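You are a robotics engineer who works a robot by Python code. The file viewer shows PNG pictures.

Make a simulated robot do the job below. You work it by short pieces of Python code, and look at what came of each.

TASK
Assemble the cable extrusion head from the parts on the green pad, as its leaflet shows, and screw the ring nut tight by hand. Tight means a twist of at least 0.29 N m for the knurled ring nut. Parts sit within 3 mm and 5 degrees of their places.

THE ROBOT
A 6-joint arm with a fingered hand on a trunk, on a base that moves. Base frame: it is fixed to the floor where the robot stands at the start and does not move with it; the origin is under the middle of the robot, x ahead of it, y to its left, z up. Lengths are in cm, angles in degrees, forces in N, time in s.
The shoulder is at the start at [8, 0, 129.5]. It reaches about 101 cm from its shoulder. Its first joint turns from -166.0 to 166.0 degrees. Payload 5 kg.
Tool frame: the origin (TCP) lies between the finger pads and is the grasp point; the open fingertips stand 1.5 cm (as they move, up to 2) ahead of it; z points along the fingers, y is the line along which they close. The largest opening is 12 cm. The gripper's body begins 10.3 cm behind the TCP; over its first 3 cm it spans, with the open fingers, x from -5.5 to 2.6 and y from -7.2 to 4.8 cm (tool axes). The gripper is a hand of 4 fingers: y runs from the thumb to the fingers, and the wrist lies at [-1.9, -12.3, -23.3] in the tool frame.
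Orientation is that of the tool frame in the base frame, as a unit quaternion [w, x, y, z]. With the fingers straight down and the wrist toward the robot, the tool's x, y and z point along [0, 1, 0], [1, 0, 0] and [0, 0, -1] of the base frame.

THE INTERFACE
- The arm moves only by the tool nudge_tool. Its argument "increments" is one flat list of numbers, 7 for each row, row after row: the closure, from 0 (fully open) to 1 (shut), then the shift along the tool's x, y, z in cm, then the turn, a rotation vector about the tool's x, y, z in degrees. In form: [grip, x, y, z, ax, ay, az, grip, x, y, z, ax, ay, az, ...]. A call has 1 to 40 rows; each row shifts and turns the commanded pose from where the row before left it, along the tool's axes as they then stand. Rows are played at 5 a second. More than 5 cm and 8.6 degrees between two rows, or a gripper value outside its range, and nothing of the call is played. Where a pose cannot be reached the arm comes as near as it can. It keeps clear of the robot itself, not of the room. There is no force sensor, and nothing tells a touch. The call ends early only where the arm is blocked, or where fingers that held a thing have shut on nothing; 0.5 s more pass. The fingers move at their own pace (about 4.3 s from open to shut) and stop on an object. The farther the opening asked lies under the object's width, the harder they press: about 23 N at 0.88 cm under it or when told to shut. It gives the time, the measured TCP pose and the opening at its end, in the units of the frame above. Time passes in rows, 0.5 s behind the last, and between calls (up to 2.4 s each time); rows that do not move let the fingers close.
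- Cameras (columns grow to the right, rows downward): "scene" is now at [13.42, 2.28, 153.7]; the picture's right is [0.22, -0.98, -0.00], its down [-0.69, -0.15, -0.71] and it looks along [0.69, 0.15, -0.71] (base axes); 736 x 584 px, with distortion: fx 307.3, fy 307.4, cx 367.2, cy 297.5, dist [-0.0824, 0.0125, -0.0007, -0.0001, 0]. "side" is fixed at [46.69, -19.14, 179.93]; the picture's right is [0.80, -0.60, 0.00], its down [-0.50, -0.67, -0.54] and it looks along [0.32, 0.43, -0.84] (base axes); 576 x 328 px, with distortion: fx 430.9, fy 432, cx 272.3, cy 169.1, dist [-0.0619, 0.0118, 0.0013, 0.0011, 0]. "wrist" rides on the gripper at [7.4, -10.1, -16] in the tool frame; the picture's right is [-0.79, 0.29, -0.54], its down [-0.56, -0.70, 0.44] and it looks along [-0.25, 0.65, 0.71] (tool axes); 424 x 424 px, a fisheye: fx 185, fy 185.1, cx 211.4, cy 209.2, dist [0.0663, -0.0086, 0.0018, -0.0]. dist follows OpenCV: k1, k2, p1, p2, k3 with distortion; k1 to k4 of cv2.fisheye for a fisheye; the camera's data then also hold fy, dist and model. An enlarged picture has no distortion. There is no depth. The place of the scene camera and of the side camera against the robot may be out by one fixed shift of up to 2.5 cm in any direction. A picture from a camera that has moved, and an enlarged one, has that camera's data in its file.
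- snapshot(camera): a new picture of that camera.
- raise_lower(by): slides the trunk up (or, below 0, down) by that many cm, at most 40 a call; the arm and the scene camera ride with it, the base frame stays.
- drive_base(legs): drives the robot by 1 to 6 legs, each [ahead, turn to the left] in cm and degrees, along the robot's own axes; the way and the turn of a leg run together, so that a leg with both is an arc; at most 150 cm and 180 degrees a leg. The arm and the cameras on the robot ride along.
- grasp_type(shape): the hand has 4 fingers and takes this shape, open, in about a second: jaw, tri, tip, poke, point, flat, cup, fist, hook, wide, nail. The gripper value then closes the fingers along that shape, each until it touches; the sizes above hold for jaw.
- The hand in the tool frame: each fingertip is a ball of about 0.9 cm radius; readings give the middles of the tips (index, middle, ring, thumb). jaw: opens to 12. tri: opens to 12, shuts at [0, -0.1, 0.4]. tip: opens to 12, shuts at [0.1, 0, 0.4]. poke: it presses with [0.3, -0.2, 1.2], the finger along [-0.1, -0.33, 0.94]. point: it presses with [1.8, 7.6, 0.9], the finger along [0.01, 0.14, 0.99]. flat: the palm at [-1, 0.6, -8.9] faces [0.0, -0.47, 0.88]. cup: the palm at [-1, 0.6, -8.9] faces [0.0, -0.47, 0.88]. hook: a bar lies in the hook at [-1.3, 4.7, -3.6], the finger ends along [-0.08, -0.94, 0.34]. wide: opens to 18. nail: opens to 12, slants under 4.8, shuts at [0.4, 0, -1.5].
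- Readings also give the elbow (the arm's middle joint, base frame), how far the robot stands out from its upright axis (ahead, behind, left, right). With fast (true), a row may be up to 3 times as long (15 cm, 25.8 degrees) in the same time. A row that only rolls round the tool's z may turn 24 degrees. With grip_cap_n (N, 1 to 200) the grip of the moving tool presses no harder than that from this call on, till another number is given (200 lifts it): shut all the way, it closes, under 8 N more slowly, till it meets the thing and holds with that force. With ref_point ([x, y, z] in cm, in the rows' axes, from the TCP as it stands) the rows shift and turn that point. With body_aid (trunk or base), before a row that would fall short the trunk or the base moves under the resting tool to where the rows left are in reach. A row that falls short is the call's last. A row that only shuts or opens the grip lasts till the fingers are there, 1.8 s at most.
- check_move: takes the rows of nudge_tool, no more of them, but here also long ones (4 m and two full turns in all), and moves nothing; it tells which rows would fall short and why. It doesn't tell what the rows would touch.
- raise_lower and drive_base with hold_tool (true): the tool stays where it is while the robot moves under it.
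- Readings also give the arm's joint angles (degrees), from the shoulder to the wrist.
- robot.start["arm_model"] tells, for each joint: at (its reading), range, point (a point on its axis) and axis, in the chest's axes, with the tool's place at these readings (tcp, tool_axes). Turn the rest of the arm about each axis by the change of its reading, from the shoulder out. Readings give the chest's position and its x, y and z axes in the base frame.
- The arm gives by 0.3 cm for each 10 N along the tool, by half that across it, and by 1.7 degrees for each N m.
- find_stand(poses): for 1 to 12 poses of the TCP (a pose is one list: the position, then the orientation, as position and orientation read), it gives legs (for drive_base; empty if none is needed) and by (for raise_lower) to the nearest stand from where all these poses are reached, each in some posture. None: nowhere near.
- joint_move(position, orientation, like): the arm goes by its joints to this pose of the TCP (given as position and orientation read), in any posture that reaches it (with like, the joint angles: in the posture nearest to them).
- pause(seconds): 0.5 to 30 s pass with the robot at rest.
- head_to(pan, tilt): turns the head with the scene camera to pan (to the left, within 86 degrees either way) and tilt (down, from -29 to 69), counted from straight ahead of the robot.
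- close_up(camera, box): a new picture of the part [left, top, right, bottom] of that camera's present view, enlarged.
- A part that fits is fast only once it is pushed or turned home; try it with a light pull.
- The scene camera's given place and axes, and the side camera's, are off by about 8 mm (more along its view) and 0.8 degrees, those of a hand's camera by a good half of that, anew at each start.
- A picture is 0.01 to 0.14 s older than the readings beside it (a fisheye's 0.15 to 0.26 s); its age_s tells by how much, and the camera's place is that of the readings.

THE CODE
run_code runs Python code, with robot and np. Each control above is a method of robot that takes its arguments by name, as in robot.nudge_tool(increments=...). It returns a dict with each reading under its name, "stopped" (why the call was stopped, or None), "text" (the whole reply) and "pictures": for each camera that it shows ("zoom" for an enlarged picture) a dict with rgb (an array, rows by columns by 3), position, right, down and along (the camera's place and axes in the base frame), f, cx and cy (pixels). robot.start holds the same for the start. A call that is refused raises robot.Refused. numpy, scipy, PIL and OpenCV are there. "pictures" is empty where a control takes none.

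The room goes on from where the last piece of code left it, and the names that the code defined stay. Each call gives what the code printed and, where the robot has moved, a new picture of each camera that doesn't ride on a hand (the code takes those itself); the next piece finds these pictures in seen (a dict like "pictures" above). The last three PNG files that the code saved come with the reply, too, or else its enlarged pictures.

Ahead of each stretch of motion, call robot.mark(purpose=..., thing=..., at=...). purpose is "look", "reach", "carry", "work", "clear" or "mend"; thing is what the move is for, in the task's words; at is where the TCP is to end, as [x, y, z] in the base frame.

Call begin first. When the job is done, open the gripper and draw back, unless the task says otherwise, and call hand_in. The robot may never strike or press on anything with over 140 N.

Request:
begin()

```text
The code runs in /workdir/runs/start0.
clock: 0.0
position: [67.86, -22.5, 109.12]
orientation: [0.0, 0.707, 0.707, 0.0]
grip_width: 11.98
shape: jaw
fingertips: [[0.85, 6.78, 0.39], [-1.35, 6.93, 0.53], [-3.58, 6.82, 0.11], [0.06, -6.91, 0.22]]
joint angles: [27.2, 48.1, 0.0, 101.5, 17.6, -114.6, -14.8]
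elbow: [37.01, -15.09, 105.29]
trunk travel left (down, up): [-57.4, 26.6]
robot x, y, heading: [-0.43, 0.15, 0.0]
stands out: [77.0, 29.6, 33.8, 33.8]
chest position: [0.07, -0.0, 129.54]
chest axes: [[1.0, 0.0, -0.0001], [0.0, 1.0, 0.0001], [0.0001, -0.0001, 1.0]]
head pan, tilt: [12.4, 44.9]
at 0 s; pictures: scene, side
```

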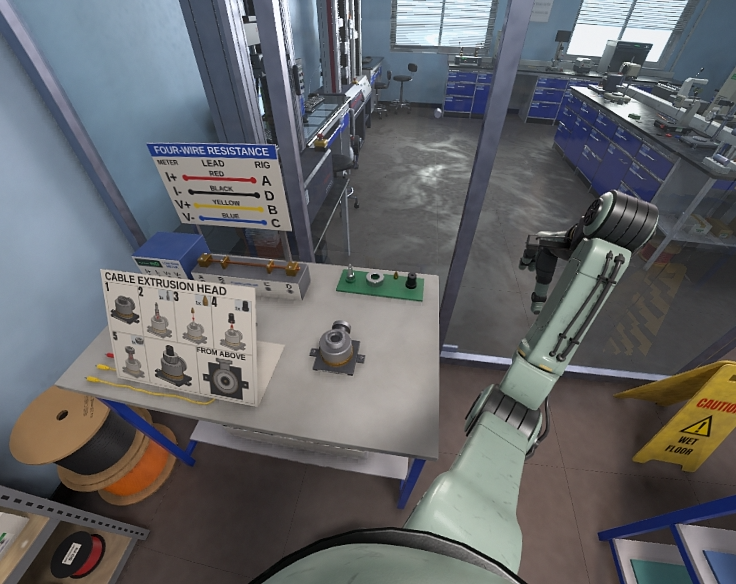

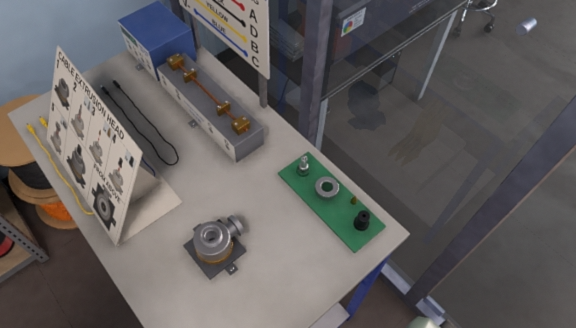

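```python
from PIL import Image
import cv2, json
def save(p,name,scale=1):
    im=Image.fromarray(p['rgb'])
    if scale!=1: im=im.resize((int(im.width*scale),int(im.height*scale)),Image.LANCZOS)
    im.save(name)
r=robot.close_up(camera='scene',box=[95,262,265,412]); z=r['pictures']['zoom']; print(r['text']); print(z['rgb'].shape,{k:v for k,v in z.items() if k!='rgb'})
save(z,'a.png')
r=robot.close_up(camera='scene',box=[330,245,430,315]); zs=r['pictures']['zoom']; save(zs,'b.png')
r=robot.close_up(camera='side',box=[270,145,390,255]); zd=r['pictures']['zoom']; save(zd,'c.png')
print(robot.start.keys()); print(robot.start['arm_model'])
```

```text
3.60 times; it has an f, cx and cy of its own
(582, 736, 3) {'position': array([ 13.42,   2.28, 153.7 ]), 'right': array([ 2.153e-01, -9.765e-01, -1.000e-04]), 'down': array([-0.6892, -0.1519, -0.7084]), 'along': array([ 0.6918,  0.1526, -0.7058]), 'f': 1106.5, 'cx': 1083.2, 'cy': 135.8, 'age_s': 0.044}
dict_keys(['stopped', 'text', 'clock', 'position', 'orientation', 'grip_width', 'shape', 'fingertips', 'joint angles', 'elbow', 'trunk travel left (down, up)', 'robot x, y, heading', 'stands out', 'chest position', 'chest axes', 'head pan, tilt', 'pictures', 'arm_model'])
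{'at': [27.18, 48.07, 0.0, 101.46, 17.58, -114.63, -14.76], 'range': [[-164.0, 164.0], [-66.0, 124.0], [0.0, 0.0], [2.0, 147.0], [-164.0, 164.0], [-115.0, 115.0], [-172.0, 172.0]], 'point': [[7.99, 0.01, 10.51], [7.99, 0.01, 0.01], [16.07, -4.14, -8.15], [37.24, -15.0, -24.31], [45.11, -19.05, -16.9], [55.53, -24.4, 3.02], [59.75, -24.4, -2.57]], 'axis': [[0.0001, -0.0001, -1.0], [-0.4567, -0.8896, 0.0], [0.0, 0.0, 0.0], [-0.4567, -0.8896, 0.0], [0.451, -0.2315, 0.862], [-0.2038, -0.967, -0.1531], [0.6019, -0.0004, -0.7986]], 'slides': [False, False, False, False, False, False, False], 'tcp': [67.83, -22.46, -20.28], 'tool_axes': [[0.0004, 1.0, -0.0003], [1.0, -0.0004, 0.0001], [0.0001, -0.0003, -1.0]]}
at 0 s; pictures: a.png, b.png, c.png
```

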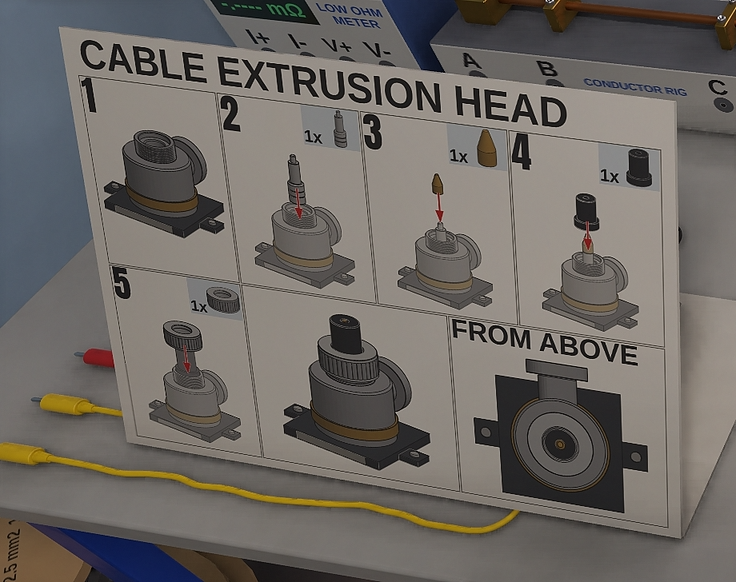

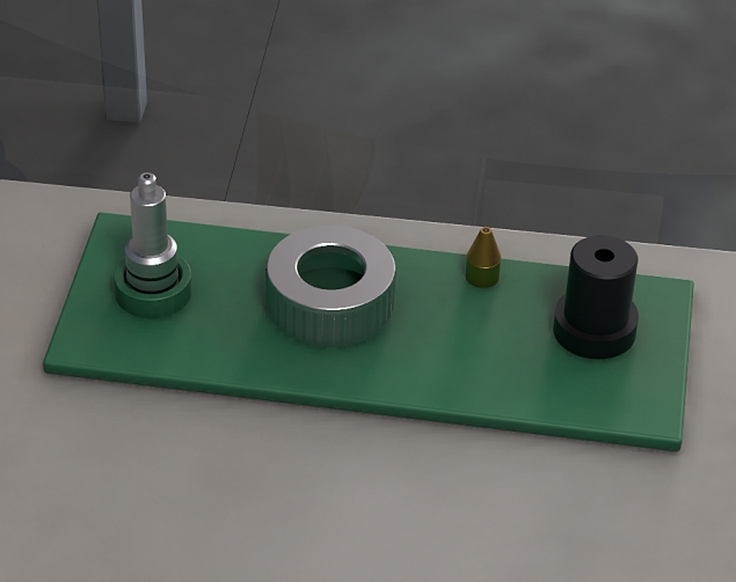

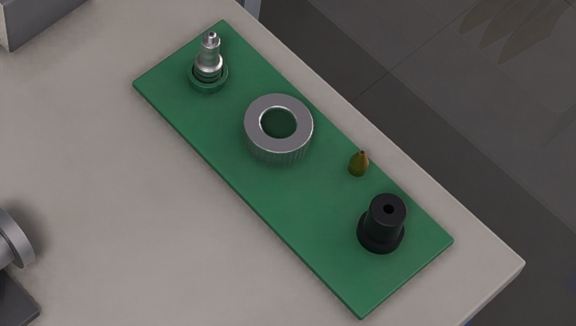

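```python
r=robot.close_up(camera='scene',box=[130,280,210,345]); save(r['pictures']['zoom'],'a.png')
r=robot.close_up(camera='scene',box=[180,285,260,350]); save(r['pictures']['zoom'],'b.png')
r=robot.close_up(camera='scene',box=[112,328,202,398]); save(r['pictures']['zoom'],'c.png')
```

```text
at 0 s; pictures: a.png, b.png, c.png
```

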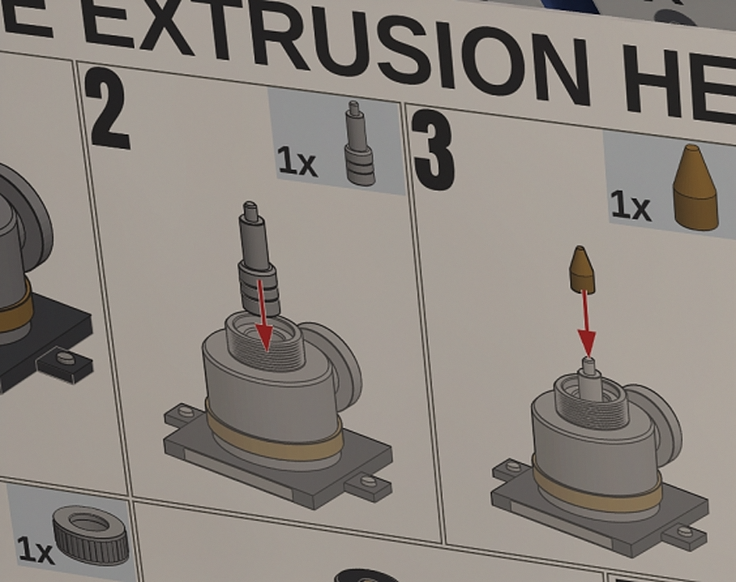

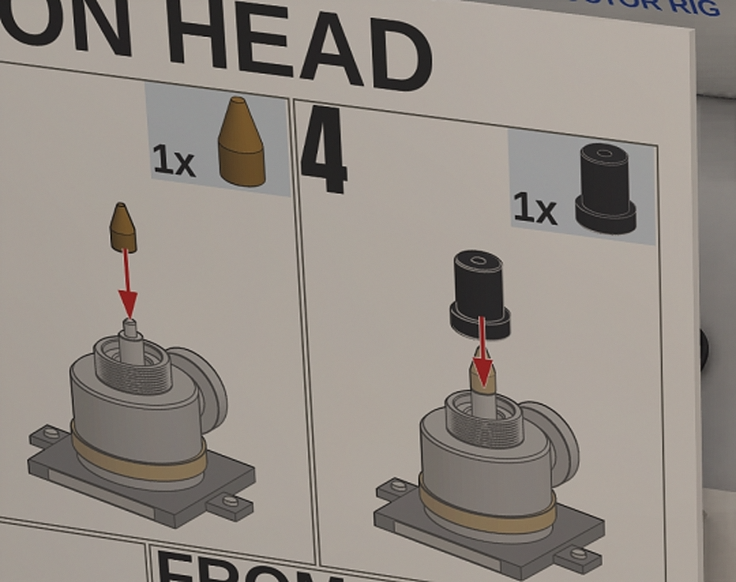

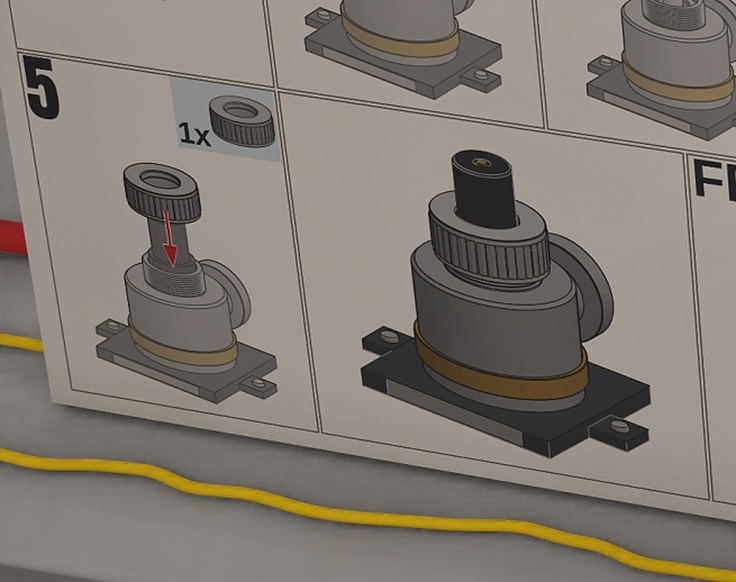

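```python
r=robot.close_up(camera='scene',box=[295,312,380,380]); hs=r['pictures']['zoom']; save(hs,'a.png'); print(r['text'])
r=robot.close_up(camera='side',box=[170,210,266,280]); hd=r['pictures']['zoom']; save(hd,'b.png',2); print(r['text'])
r=robot.snapshot(camera='wrist'); save(r['pictures']['wrist'],'c.png',2); print(r['text']); print({k:v for k,v in r['pictures']['wrist'].items() if k!='rgb'})
```

```text
8.46 times; it has an f, cx and cy of its own
4.63 times; it has an f, cx and cy of its own
taken
{'position': array([ 57.66, -15.21, 125.16]), 'right': array([ 0.2876, -0.7886,  0.5435]), 'down': array([-0.7005, -0.5603, -0.4421]), 'along': array([ 0.6532, -0.2536, -0.7135]), 'f': 185.0, 'cx': 211.4, 'cy': 209.2, 'fy': 185.1, 'dist': array([ 0.0663, -0.0086,  0.0018, -0.    ]), 'model': 'fisheye', 'age_s': 0.187}
at 0 s; pictures: a.png, b.png, c.png
```

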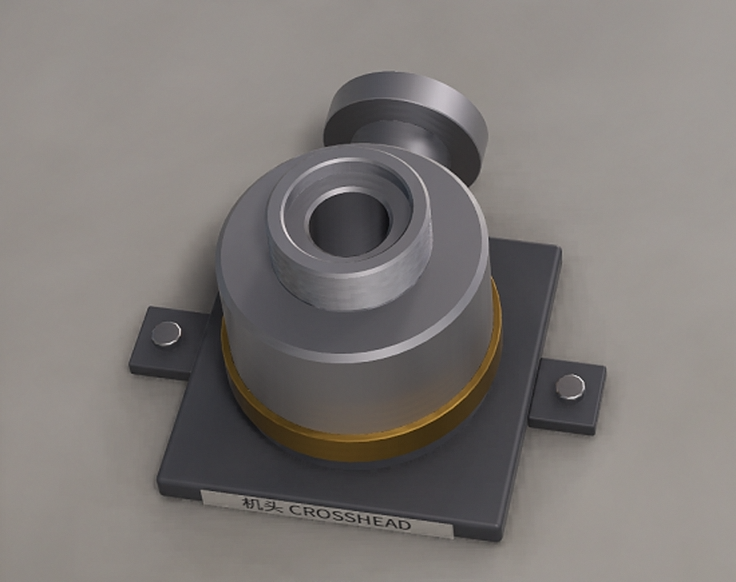

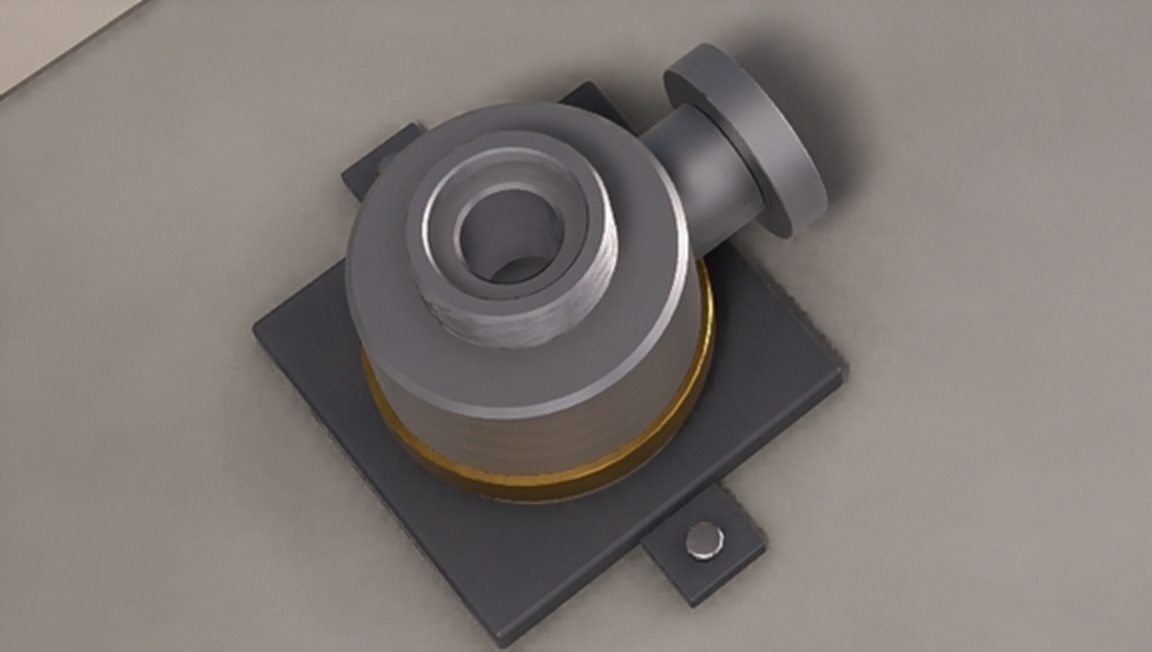

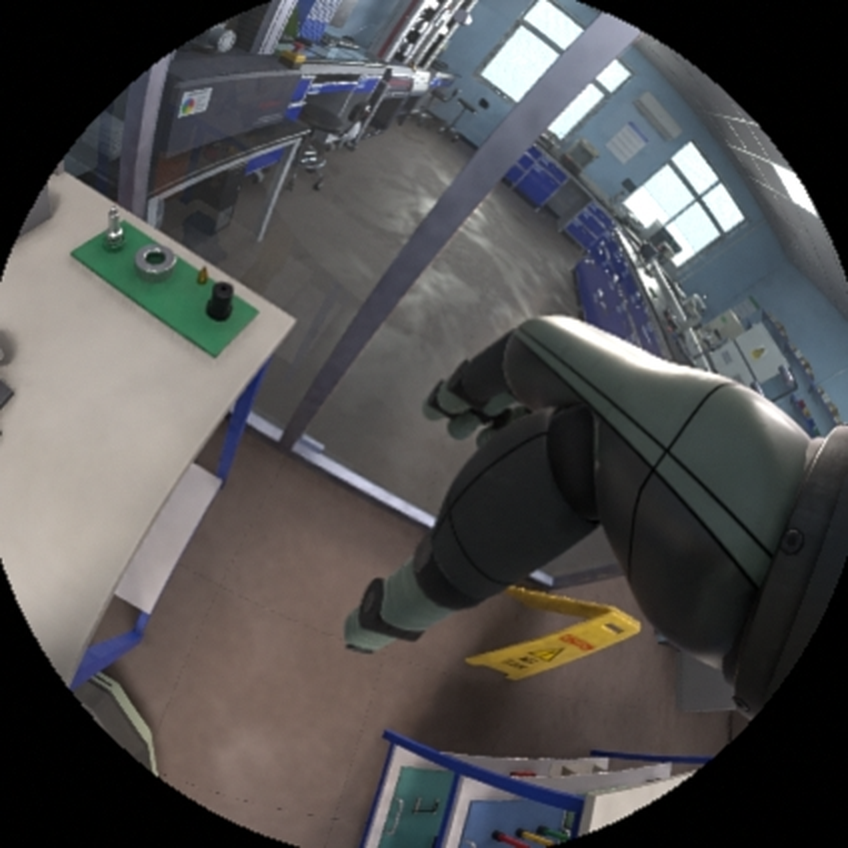

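```python
from scipy.spatial.transform import Rotation as Rot
from scipy.optimize import least_squares
np.set_printoptions(precision=3,suppress=True,linewidth=160)
def meta(p): return {k:v for k,v in p.items() if k!='rgb'}
def ray(p,u,v):
    d=p['along']+p['right']*(u-p['cx'])/p['f']+p['down']*(v-p['cy'])/p.get('fy',p['f'])
    return np.array(p['position'],float),d/np.linalg.norm(d)
def proj(p,X):
    d=np.array(X,float)-p['position']
    z=d@p['along']
    return np.stack([p['cx']+p['f']*(d@p['right'])/z,p['cy']+p.get('fy',p['f'])*(d@p['down'])/z],-1)
def tri(*rays):
    A=np.zeros((3,3));b=np.zeros(3)
    for o,d in rays:
        M=np.eye(3)-np.outer(d,d);A+=M;b+=M@o
    X=np.linalg.solve(A,b)
    return X,[round(float(np.linalg.norm(np.cross(X-o,d))),2) for o,d in rays]
def zoom(cam,box):
    return robot.close_up(camera=cam,box=[int(b) for b in box])['pictures']['zoom']
print(meta(zs),meta(zd),meta(hs),meta(hd),sep='\n')
for n,a,b in [('mandrel top',(147,176),(212,34)),('nut',(331,266),(278,121)),('tip',(485,230),(362,152)),('die',(603,255),(388,209)),('padFL',(44,366),(132,84)),('padFR',(682,444),(361,316)),('padBR',(693,281),(454,238)),('padBL',(99,213),(222,19))]:
    print(n,*tri(ray(zs,*a),ray(zd,*b)))
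print('head',*tri(ray(hs,347,208),ray(hd,507/2,222/2)))
zw=zoom('wrist',[25,90,145,190]); save(zw,'a.png',2); print(meta(zw),zw['rgb'].shape)
```

```text
{'position': array([ 13.42,   2.28, 153.7 ]), 'right': array([ 0.215, -0.977, -0.   ]), 'down': array([-0.689, -0.152, -0.708]), 'along': array([ 0.692,  0.153, -0.706]), 'f': 2251.3, 'cx': 273.0, 'cy': 420.1, 'age_s': 0.044}
{'position': array([ 46.69, -19.14, 179.93]), 'right': array([ 0.8, -0.6,  0. ]), 'down': array([-0.505, -0.674, -0.54 ]), 'along': array([ 0.324,  0.432, -0.842]), 'f': 1274.6, 'cx': 116.4, 'cy': 71.4, 'age_s': 0.092}
{'position': array([ 13.42,   2.28, 153.7 ]), 'right': array([ 0.215, -0.977, -0.   ]), 'down': array([-0.689, -0.152, -0.708]), 'along': array([ 0.692,  0.153, -0.706]), 'f': 2598.6, 'cx': 621.8, 'cy': -122.8, 'age_s': 0.044}
{'position': array([ 46.69, -19.14, 179.93]), 'right': array([ 0.8, -0.6,  0. ]), 'down': array([-0.505, -0.674, -0.54 ]), 'along': array([ 0.324,  0.432, -0.842]), 'f': 1993.5, 'cx': 541.1, 'cy': -189.1, 'age_s': 0.092}
mandrel top [90.12  25.119 89.833] [0.12, 0.12]
nut [91.101 16.839 85.255] [0.21, 0.21]
tip [94.581 10.161 85.735] [0.16, 0.16]
die [91.733  4.484 87.617] [0.14, 0.14]
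padFL [84.419 28.806 82.539] [0.12, 0.12]
padFR [85.713 -0.093 82.625] [0.3, 0.3]
padBR [96.591  0.343 82.767] [0.26, 0.26]
padBL [95.295 29.261 82.802] [0.19, 0.19]
head [59.446 21.078 90.744] [0.09, 0.09]
{'position': array([ 57.66, -15.21, 125.16]), 'right': array([ 0.288, -0.789,  0.543]), 'down': array([-0.701, -0.56 , -0.442]), 'along': array([ 0.653, -0.254, -0.714]), 'f': 315.3, 'cx': 541.5, 'cy': 401.9, 'age_s': 0.187} (424, 424, 3)
at 0 s; pictures: a.png
```

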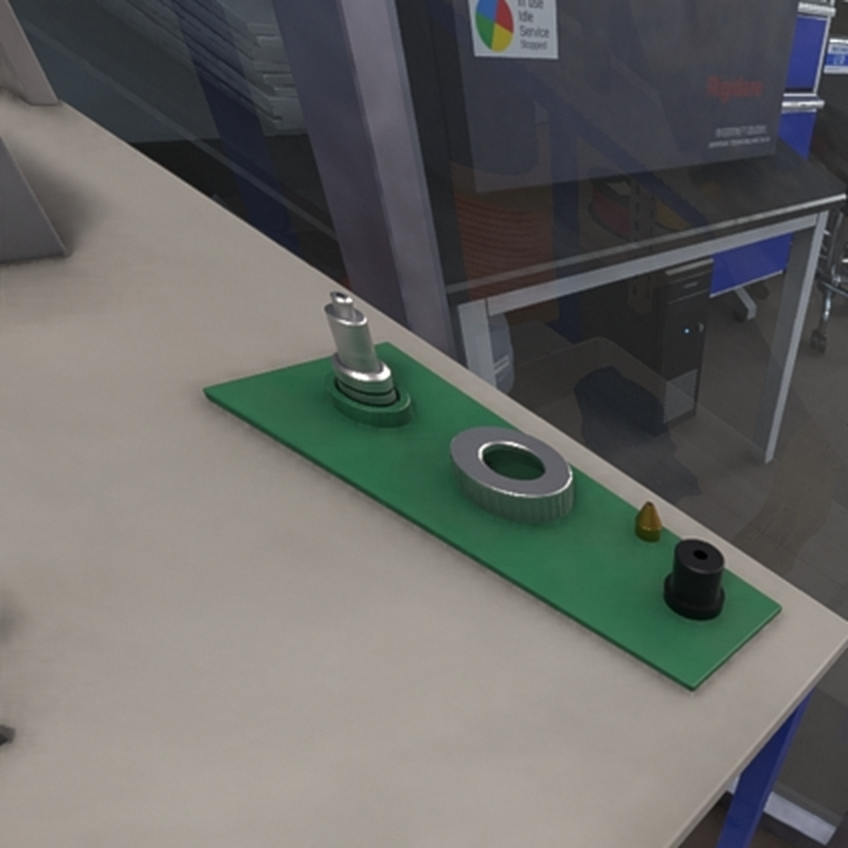

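```python
S0=robot.start['pictures']
print(meta(S0['scene']));print(meta(S0['side']))
def rayd(p,u,v):
    if 'dist' not in p: return ray(p,u,v)
    K=np.array([[p['f'],0,p['cx']],[0,p['fy'],p['cy']],[0,0,1.]])
    pt=np.array([[[u,v]]],float)
    if p.get('model')=='fisheye': x,y=cv2.fisheye.undistortPoints(pt,K,np.array(p['dist'],float)).ravel()
    else: x,y=cv2.undistortPoints(pt,K,np.array(p['dist'],float)).ravel()
    d=p['along']+p['right']*x+p['down']*y
    return np.array(p['position'],float),d/np.linalg.norm(d)
def onz(r,z):
    o,d=r; return o+d*(z-o[2])/d[2]
for uv in [(55,385),(438,456),(440,274),(255,406),(283,345),(256,287),(101,269)]:
    print(uv,onz(rayd(S0['scene'],*uv),82.2))
for uv in [(402,506),(190,464),(445,357),(510,366),(370,530),(270,570),(480,570),(640,465),(620,395)]:
    print('floor',uv,onz(rayd(S0['scene'],*uv),0))
print('leaflet top right',tri(rayd(S0['scene'],256,287),rayd(S0['side'],141,152)))
print('leaflet top left',tri(rayd(S0['scene'],101,269),rayd(S0['side'],58,46)))
AM=robot.start['arm_model']
q0=np.array(AM['at']);PT=np.array(AM['point']);AX=np.array(AM['axis']);RNG=np.array(AM['range'])
R0=np.array(AM['tool_axes']).T;T0=np.array(AM['tcp'])
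JI=[0,1,3,4,5,6]
def fk(q,full=False):
    R=np.eye(3);t=np.zeros(3);pts={}
    for i in JI:
        pts[i]=R@PT[i]+t
        Ri=Rot.from_rotvec(AX[i]/np.linalg.norm(AX[i])*np.radians(q[i]-q0[i])).as_matrix()
        t=t+R@(PT[i]-Ri@PT[i]);R=R@Ri
    return (R@T0+t,R@R0,pts) if full else (R@T0+t,R@R0)
RD=np.array([[0,1,0],[1,0,0],[0,0,-1.]]).T
def Ry(yaw): return Rot.from_euler('z',yaw,degrees=True).as_matrix()@RD
def ik(P,R,chest,qi=None,head=0):
    Rc=Rot.from_euler('z',head,degrees=True).as_matrix()
    Pc=Rc.T@(np.array(P)-chest);Rr=Rc.T@R
    qi=np.array(q0 if qi is None else qi,float)
    def f(x):
        q=qi.copy();q[JI]=x;p,r=fk(q)
        return np.r_[p-Pc,30*Rot.from_matrix(r.T@Rr).as_rotvec()]
    s=least_squares(f,np.clip(qi[JI],RNG[JI,0]+.01,RNG[JI,1]-.01),bounds=(RNG[JI,0],RNG[JI,1]))
    q=qi.copy();q[JI]=s.x
    pts=fk(q,True)[2]
    return q,np.linalg.norm(s.fun),Rc@pts[3]+chest,Rc@pts[5]+chest
for cx in [0,6,10,14]:
  for cz in [115,122,129.5,140]:
    out=[]
    for P,yaw in [((90.1,25.1,89),15),((90.1,25.1,100),15),((94.6,10.2,84.3),5),((59.4,21.1,93),20),((59.4,21.1,102),20)]:
        q,e,el,wr=ik(P,Ry(yaw),np.array([cx,0,cz]))
        out.append('e%.1f q4 %3.0f q6 %4.0f elb(%3.0f,%3.0f)'%(e,q[3],q[5],el[0],el[2]))
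    print(cx,cz,' | '.join(out))
```

```text
{'position': array([ 13.42,   2.28, 153.7 ]), 'right': array([ 0.215, -0.977, -0.   ]), 'down': array([-0.689, -0.152, -0.708]), 'along': array([ 0.692,  0.153, -0.706]), 'f': 307.3, 'cx': 367.2, 'cy': 297.5, 'fy': 307.4, 'dist': array([-0.082,  0.013, -0.001, -0.   ,  0.   ]), 'model': 'radial', 'age_s': 0.044}
{'position': array([ 46.69, -19.14, 179.93]), 'right': array([ 0.8, -0.6,  0. ]), 'down': array([-0.505, -0.674, -0.54 ]), 'along': array([ 0.324,  0.432, -0.842]), 'f': 430.9, 'cx': 272.3, 'cy': 169.1, 'fy': 432.0, 'dist': array([-0.062,  0.012,  0.001,  0.001,  0.   ]), 'model': 'radial', 'age_s': 0.092}
(55, 385) [31.62 94.23 82.2 ]
(438, 456) [38.368 -8.248 82.2  ]
(440, 274) [100.787  -5.211  82.2  ]
(255, 406) [40.388 36.65  82.2  ]
(283, 345) [59.399 37.208 82.2  ]
(256, 287) [80.241 56.324 82.2  ]
(101, 269) [ 76.442 122.38   82.2  ]
floor (402, 506) [42.717 -6.641  0.   ]
floor (190, 464) [36.486 93.55  -0.   ]
floor (445, 357) [124.875 -20.747   0.   ]
floor (510, 366) [126.272 -59.067   0.   ]
floor (370, 530) [31.087  4.994  0.   ]
floor (270, 570) [ 8.838 40.08   0.   ]
floor (480, 570) [ 26.253 -39.994   0.   ]
floor (640, 465) [  79.978 -118.566    0.   ]
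floor (620, 395) [ 118.504 -120.704    0.   ]
leaflet top right (array([ 55.159,  36.16 , 109.141]), [0.16, 0.16])
leaflet top left (array([ 53.358,  78.42 , 108.405]), [0.03, 0.03])
0 115 e0.0 q4  35 q6  -70 elb( 46,106) | e0.0 q4  32 q6  -77 elb( 47,113) | e0.1 q4  12 q6  -54 elb( 48,111) | e3.6 q4 123 q6 -115 elb( 32, 83) | e8.4 q4 122 q6 -115 elb( 36, 87)
0 122 e0.0 q4  30 q6  -62 elb( 46,111) | e0.0 q4  35 q6  -73 elb( 47,115) | e1.0 q4  12 q6  -47 elb( 48,114) | e0.0 q4 122 q6 -114 elb( 30, 88) | e4.7 q4 123 q6 -115 elb( 33, 91)
0 129.5 e0.3 q4  12 q6  -46 elb( 46,120) | e0.0 q4  34 q6  -66 elb( 46,119) | e2.5 q4  12 q6  -40 elb( 47,118) | e0.0 q4 119 q6 -103 elb( 25, 93) | e0.5 q4 122 q6 -115 elb( 31, 96)
0 140 e3.0 q4  12 q6  -35 elb( 45,125) | e0.2 q4  12 q6  -46 elb( 46,131) | e5.8 q4  12 q6  -30 elb( 45,123) | e0.0 q4 110 q6  -86 elb( 20,101) | e0.0 q4 118 q6 -100 elb( 24,103)
6 115 e0.0 q4  63 q6  -85 elb( 49, 97) | e0.0 q4  61 q6  -94 elb( 52,104) | e0.0 q4  57 q6  -78 elb( 50, 97) | e5.9 q4 134 q6 -115 elb( 34, 80) | e11.0 q4 134 q6 -115 elb( 37, 83)
6 122 e0.0 q4  61 q6  -78 elb( 48,101) | e0.0 q4  63 q6  -89 elb( 50,107) | e0.0 q4  53 q6  -70 elb( 49,101) | e1.7 q4 132 q6 -115 elb( 31, 86) | e7.1 q4 134 q6 -115 elb( 34, 88)
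6 129.5 e0.0 q4  55 q6  -69 elb( 46,107) | e0.0 q4  62 q6  -82 elb( 48,110) | e0.0 q4  43 q6  -59 elb( 49,108) | e0.0 q4 128 q6 -107 elb( 27, 91) | e2.6 q4 132 q6 -115 elb( 32, 94)
6 140 e0.0 q4  38 q6  -51 elb( 46,117) | e0.0 q4  55 q6  -69 elb( 47,117) | e0.9 q4  12 q6  -33 elb( 51,122) | e0.0 q4 120 q6  -88 elb( 21,100) | e0.0 q4 127 q6 -104 elb( 26,101)
10 115 e0.0 q4  75 q6  -92 elb( 51, 94) | e0.0 q4  74 q6 -101 elb( 54,101) | e0.0 q4  71 q6  -86 elb( 52, 93) | e7.1 q4 141 q6 -115 elb( 34, 78) | e12.5 q4 142 q6 -115 elb( 38, 81)
10 122 e0.0 q4  73 q6  -85 elb( 49, 98) | e0.0 q4  75 q6  -96 elb( 52,103) | e0.0 q4  68 q6  -77 elb( 50, 97) | e2.8 q4 139 q6 -115 elb( 32, 84) | e8.4 q4 141 q6 -115 elb( 35, 86)
10 129.5 e0.0 q4  68 q6  -75 elb( 47,103) | e0.0 q4  75 q6  -88 elb( 50,107) | e0.0 q4  60 q6  -67 elb( 49,103) | e0.0 q4 135 q6 -109 elb( 29, 90) | e3.7 q4 139 q6 -115 elb( 33, 92)
10 140 e0.0 q4  56 q6  -60 elb( 46,112) | e0.0 q4  69 q6  -76 elb( 48,114) | e0.0 q4  42 q6  -49 elb( 49,114) | e0.0 q4 126 q6  -89 elb( 22, 99) | e0.0 q4 134 q6 -106 elb( 27,100)
14 115 e0.0 q4  86 q6  -98 elb( 53, 91) | e0.0 q4  84 q6 -107 elb( 57, 98) | e0.0 q4  83 q6  -91 elb( 54, 89) | e8.1 q4 147 q6 -115 elb( 35, 77) | e13.8 q4 147 q6 -115 elb( 39, 79)
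14 122 e0.0 q4  84 q6  -90 elb( 51, 95) | e0.0 q4  86 q6 -102 elb( 55,100) | e0.0 q4  79 q6  -83 elb( 51, 94) | e3.6 q4 145 q6 -115 elb( 33, 83) | e9.4 q4 147 q6 -115 elb( 36, 84)
14 129.5 e0.0 q4  79 q6  -81 elb( 49,100) | e0.0 q4  85 q6  -94 elb( 52,104) | e0.0 q4  73 q6  -73 elb( 50, 99) | e0.0 q4 140 q6 -111 elb( 30, 90) | e4.6 q4 146 q6 -115 elb( 33, 91)
14 140 e0.0 q4  68 q6  -66 elb( 47,109) | e0.0 q4  80 q6  -81 elb( 49,111) | e0.0 q4  58 q6  -57 elb( 49,109) | e0.0 q4 131 q6  -90 elb( 23, 99) | e0.0 q4 139 q6 -108 elb( 29,100)
at 0 s; pictures: none, as the robot has not moved
```

```python
def projd(p,X):
    if 'dist' not in p: return proj(p,X)
    d=np.atleast_2d(np.array(X,float))-p['position']
    c=np.stack([d@p['right'],d@p['down'],d@p['along']],-1)
    K=np.array([[p['f'],0,p['cx']],[0,p['fy'],p['cy']],[0,0,1.]])
    if p.get('model')=='fisheye': uv=cv2.fisheye.projectPoints(c[None],np.zeros(3),np.zeros(3),K,np.array(p['dist'],float))[0]
    else: uv=cv2.projectPoints(c,np.zeros(3),np.zeros(3),K,np.array(p['dist'],float))[0]
    return uv.reshape(-1,2).squeeze()
SZ={'scene':(736,584),'side':(576,328),'wrist':(424,424)}
def zoomat(cam,X,k=6):
    p=robot.snapshot(camera=cam)['pictures'][cam]
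    u,v=projd(p,X);W,H=SZ[cam];w,h=W/k/2,H/k/2
    u=np.clip(u,w,W-w);v=np.clip(v,h,H-h)
    return zoom(cam,[round(u-w),round(v-h),round(u+w),round(v+h)])
def crop(p,X,half_cm,out=700):
    # a resampled crop round a 3D point, itself a pinhole picture
    u,v=proj(p,X);z=(np.array(X)-p['position'])@p['along'];h=half_cm*p['f']/z;s=out/(2*h)
    M=np.array([[s,0,out/2-s*u],[0,s,out/2-s*v]])
    q=dict(p);q['rgb']=cv2.warpAffine(p['rgb'],M,(out,out),flags=cv2.INTER_CUBIC)
    q['f']=p['f']*s;q['cx']=p['cx']*s+M[0,2];q['cy']=p['cy']*s+M[1,2]
    return q
def gam(a,g=0.6): return (255*(a/255.)**g).astype(np.uint8)
def tile(ims,name,cols=2):
    ims=[i['rgb'] if isinstance(i,dict) else i for i in ims]
    H=max(i.shape[0] for i in ims);W=max(i.shape[1] for i in ims);rows=(len(ims)+cols-1)//cols
    o=np.zeros((H*rows,W*cols,3),np.uint8)
    for k,i in enumerate(ims): o[k//cols*H:k//cols*H+i.shape[0],k%cols*W:k%cols*W+i.shape[1]]=i
    Image.fromarray(o).save(name)
C0={'man':(90.12,25.12,86.3),'nut':(91.1,16.84,84),'tip':(94.58,10.16,84.2),'die':(91.73,4.48,85.1),'head':(59.45,21.08,90)}
Z0={(c,n):zoomat(c,X) for n,X in C0.items() for c in ('scene','side')}
for n in ['man','nut','tip','die']: Z0[('wrist',n)]=zoomat('wrist',C0[n],12)
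print({k:v['f'] for k,v in Z0.items()})
tile([crop(Z0[c,'man'],C0['man'],4.5,600) for c in ('scene','side','wrist')],'a.png',3)
tile([gam(crop(Z0[c,n],C0[n],h,600)['rgb']) for n,h in (('tip',2.2),('die',4)) for c in ('scene','side','wrist')],'b.png',3)
tile([crop(Z0[c,n],C0[n],4,600) for n in ('nut','head') for c in ('scene','side')],'c.png',2)
for n,X,uv in [('man',[90.12,25.119,89.833],(341,296)),('nut',[91.101,16.839,85.255],(511,460)),('tip',[94.581,10.161,85.735],(649,503)),('die',[91.733,4.484,87.617],(700,555))]:
    print(n,X,onz(ray(zw,uv[0]/2,uv[1]/2),X[2]))
```

```text
{('scene', 'man'): 1829.8, ('side', 'man'): 2559.4, ('scene', 'nut'): 1814.0, ('side', 'nut'): 2555.4, ('scene', 'tip'): 1821.4, ('side', 'tip'): 2567.4, ('scene', 'die'): 1822.8, ('side', 'die'): 2560.5, ('scene', 'head'): 1800.2, ('side', 'head'): 2539.2, ('wrist', 'man'): 834.1, ('wrist', 'nut'): 1116.0, ('wrist', 'tip'): 1380.6, ('wrist', 'die'): 1528.9}
man [90.12, 25.119, 89.833] [88.801 24.67  89.833]
nut [91.101, 16.839, 85.255] [89.661 16.5   85.255]
tip [94.581, 10.161, 85.735] [93.161  9.812 85.735]
die [91.733, 4.484, 87.617] [90.267  4.073 87.617]
at 0 s; pictures: a.png, b.png, c.png
```

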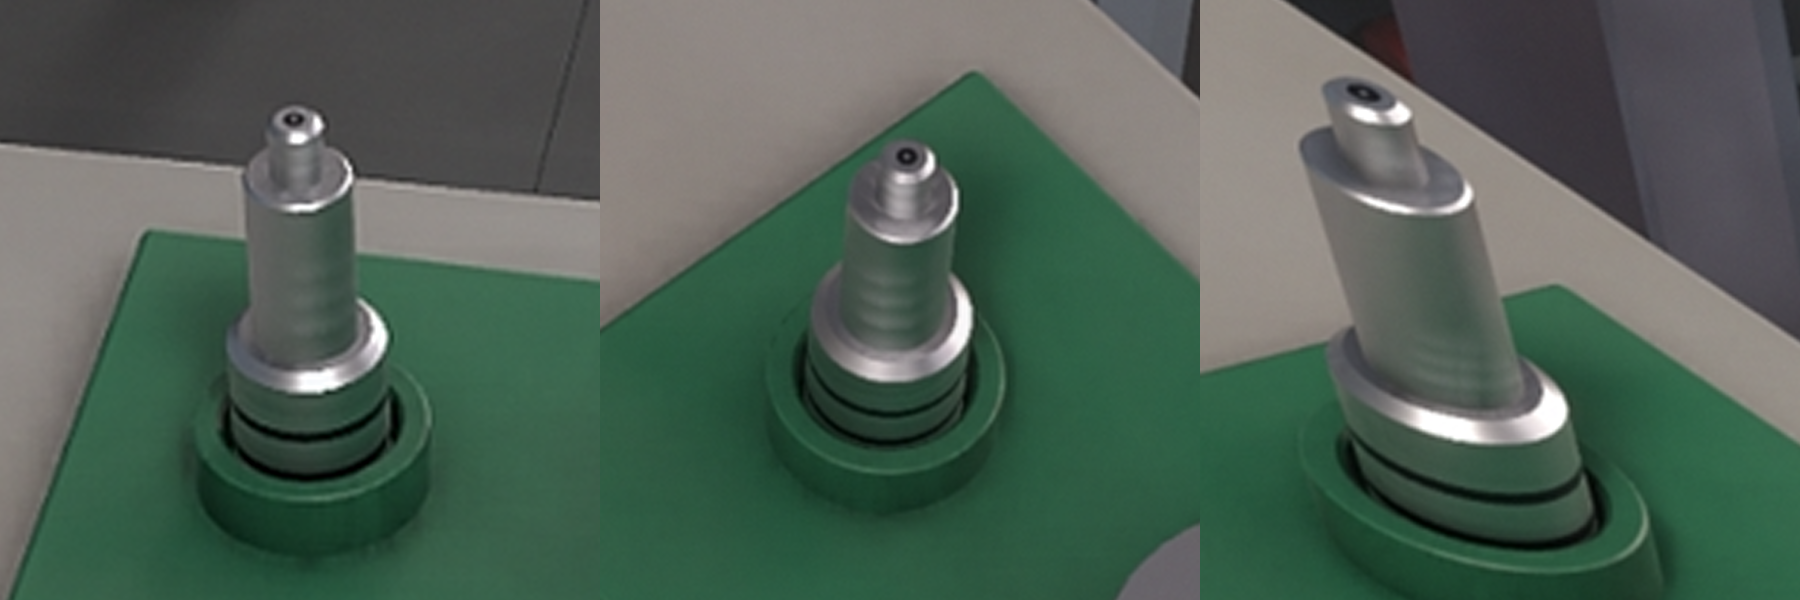

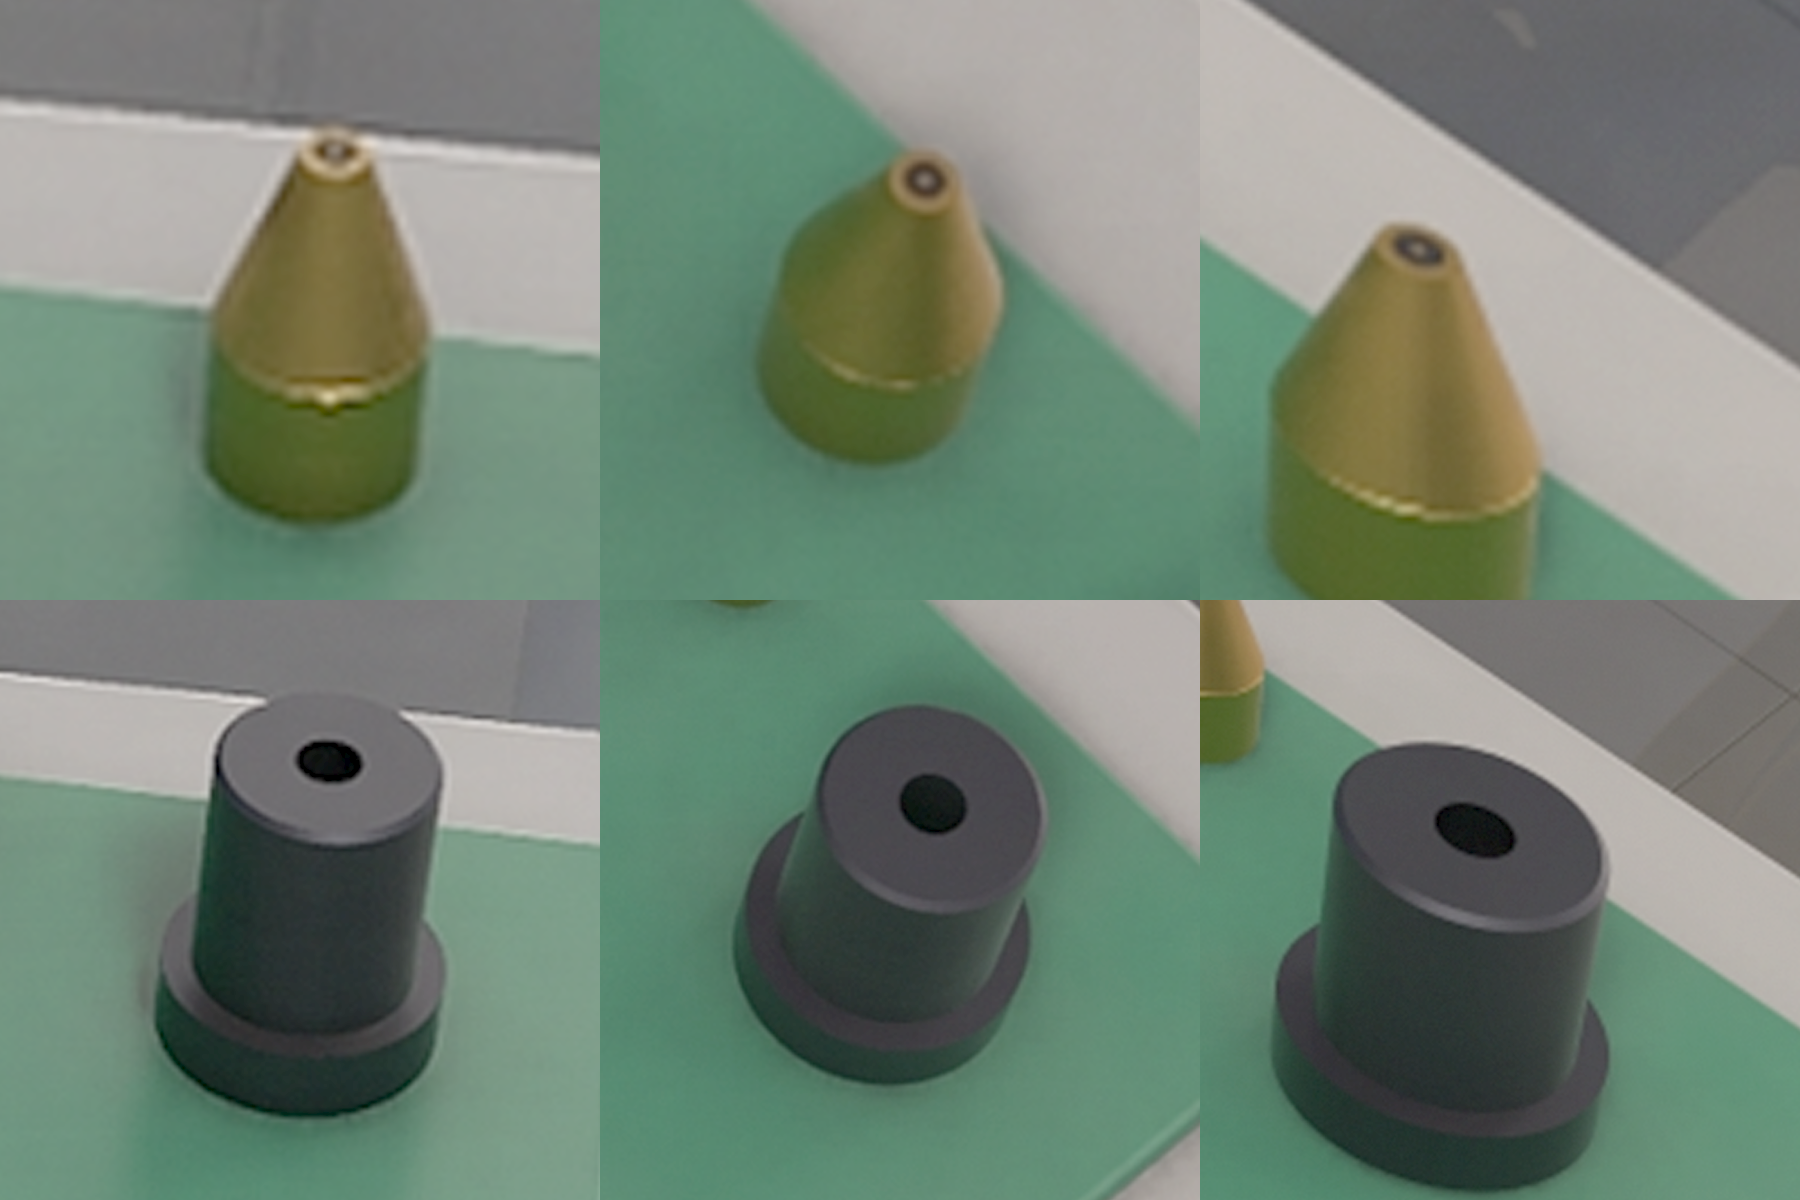

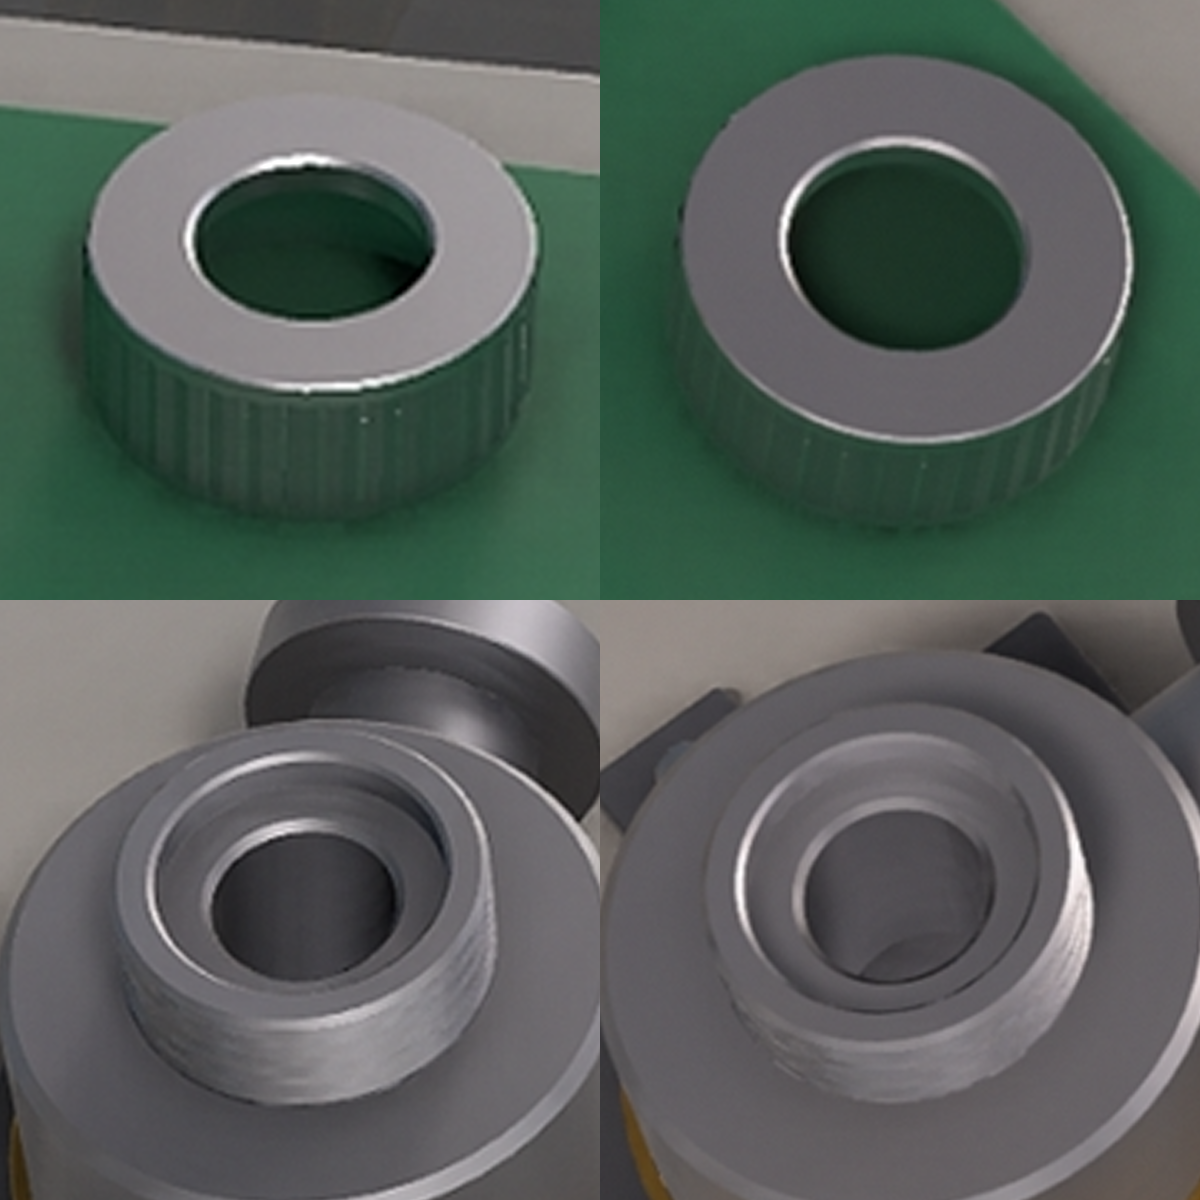

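```python
CR={('scene','man'):4.5,('side','man'):4.5,('wrist','man'):4.5}
for c in ('scene','side','wrist'): CR[c,'tip']=2.2;CR[c,'die']=4;CR[c,'nut']=4
for c in ('scene','side'): CR[c,'head']=4
K0={k:crop(Z0[k],C0[k[1]],h,600) for k,h in CR.items()}
def zof(p,uv,xy,r,near=True):
    o,d=ray(p,*uv);a=d[:2]@d[:2];e=o[:2]-np.array(xy);b=2*e@d[:2];c=e@e-r*r
    t=(-b+(-1 if near else 1)*np.sqrt(max(b*b-4*a*c,0)))/(2*a);return round(o[2]+t*d[2],2)
def rof(p,uv,xy):
    o,d=ray(p,*uv);e=np.array(xy)-o[:2];n=d[:2]/np.linalg.norm(d[:2]);return round(n[0]*e[1]-n[1]*e[0],3)
p=K0['scene','man'];X=onz(ray(p,294,119),89.83);xy=X[:2];print('man',X,[rof(p,uv,xy) for uv in [(266,135),(324,135),(246,230),(355,230),(228,360),(388,350),(195,440),(432,430)]])
print([zof(p,uv,xy,r) for uv,r in [((298,197),.42),((300,214),.8),((306,366),.8),((308,394),1.2),((310,438),1.2),((312,478),1.2),((313,497),1.77),((315,553),1.77)]])
p=K0['scene','tip'];X=onz(ray(p,336,152),85.735);xy=X[:2];print('tip',X,[rof(p,uv,xy) for uv in [(297,152),(374,155),(207,380),(427,390)]])
print([zof(p,uv,xy,r) for uv,r in [((320,398),.8),((312,521),.8)]])
p=K0['scene','die'];X=onz(ray(p,329,161),87.617);xy=X[:2];print('die',X,[rof(p,uv,xy) for uv in [(296,160),(362,163),(205,260),(432,280),(158,390),(443,400)]])
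print([zof(p,uv,xy,r) for uv,r in [((320,245),1.5),((303,433),1.5),((298,457),1.9),((294,515),1.9)]])
p=K0['scene','nut'];X=onz(ray(p,312,236),85.255);xy=X[:2];print('nut',X,[rof(p,uv,xy) for uv in [(194,240),(432,243),(83,250),(540,250)]])
print([zof(p,uv,xy,r) for uv,r in [((312,396),3),((310,520),3)]],zof(p,(312,192),xy,1.57,False))
p=K0['scene','head'];X=onz(ray(p,300,273),90.744);xy=X[:2];print('head',X,[rof(p,uv,xy) for uv in [(212,312),(396,296),(156,290),(447,255),(117,320),(494,290)]])
print('seat',zof(p,(295,232),xy,1.24,False),'neck foot',zof(p,(335,502),xy,2.5))
p=K0['side','head'];X=onz(ray(p,288,270),90.744);xy=X[:2];print('head',X,[rof(p,uv,xy) for uv in [(206,305),(392,285),(144,290),(434,255)]])
print('seat',zof(p,(290,213),xy,1.24,False),'bore floor',zof(p,(310,339),xy,1.24,False),'neck foot',zof(p,(335,498),xy,2.5))
print(robot.find_stand(poses=[[93.3,9.8,84,0,.707,.707,0],[88.8,24.7,100,0,.707,.707,0],[58.2,20.8,102,0,.707,.707,0],[58.2,20.8,91,0,.707,.707,0]])['text'])
```

```text
man [90.04  25.046 89.83 ] [np.float64(-0.421), np.float64(0.427), np.float64(-0.794), np.float64(0.82), np.float64(-1.177), np.float64(1.239), np.float64(-1.753), np.float64(1.861)]
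[np.float64(88.7), np.float64(88.69), np.float64(85.76), np.float64(85.55), np.float64(84.68), np.float64(83.88), np.float64(84.0), np.float64(82.86)]
tip [94.466  9.981 85.735] [np.float64(-0.281), np.float64(0.275), np.float64(-0.799), np.float64(0.815)]
[np.float64(84.07), np.float64(82.88)]
die [91.66   4.347 87.617] [np.float64(-0.426), np.float64(0.427), np.float64(-1.443), np.float64(1.548), np.float64(-1.857), np.float64(1.93)]
[np.float64(87.45), np.float64(84.15), np.float64(84.08), np.float64(83.03)]
nut [90.981 16.676 85.255] [np.float64(-1.558), np.float64(1.586), np.float64(-3.025), np.float64(3.013)]
[np.float64(85.12), np.float64(82.93)] 84.67
head [59.342 20.988 90.744] [np.float64(-1.213), np.float64(1.226), np.float64(-1.897), np.float64(1.95), np.float64(-2.459), np.float64(2.53)]
seat 90.06 neck foot 89.03
head [59.446 21.207 90.744] [np.float64(-1.155), np.float64(1.264), np.float64(-1.855), np.float64(1.902)]
seat 89.86 bore floor 85.79 neck foot 88.84
legs: [[0.0, 63.4], [33.54, 0.0], [0.0, -48.4]]
by: 10.0
at 0 s; pictures: scene, side
```

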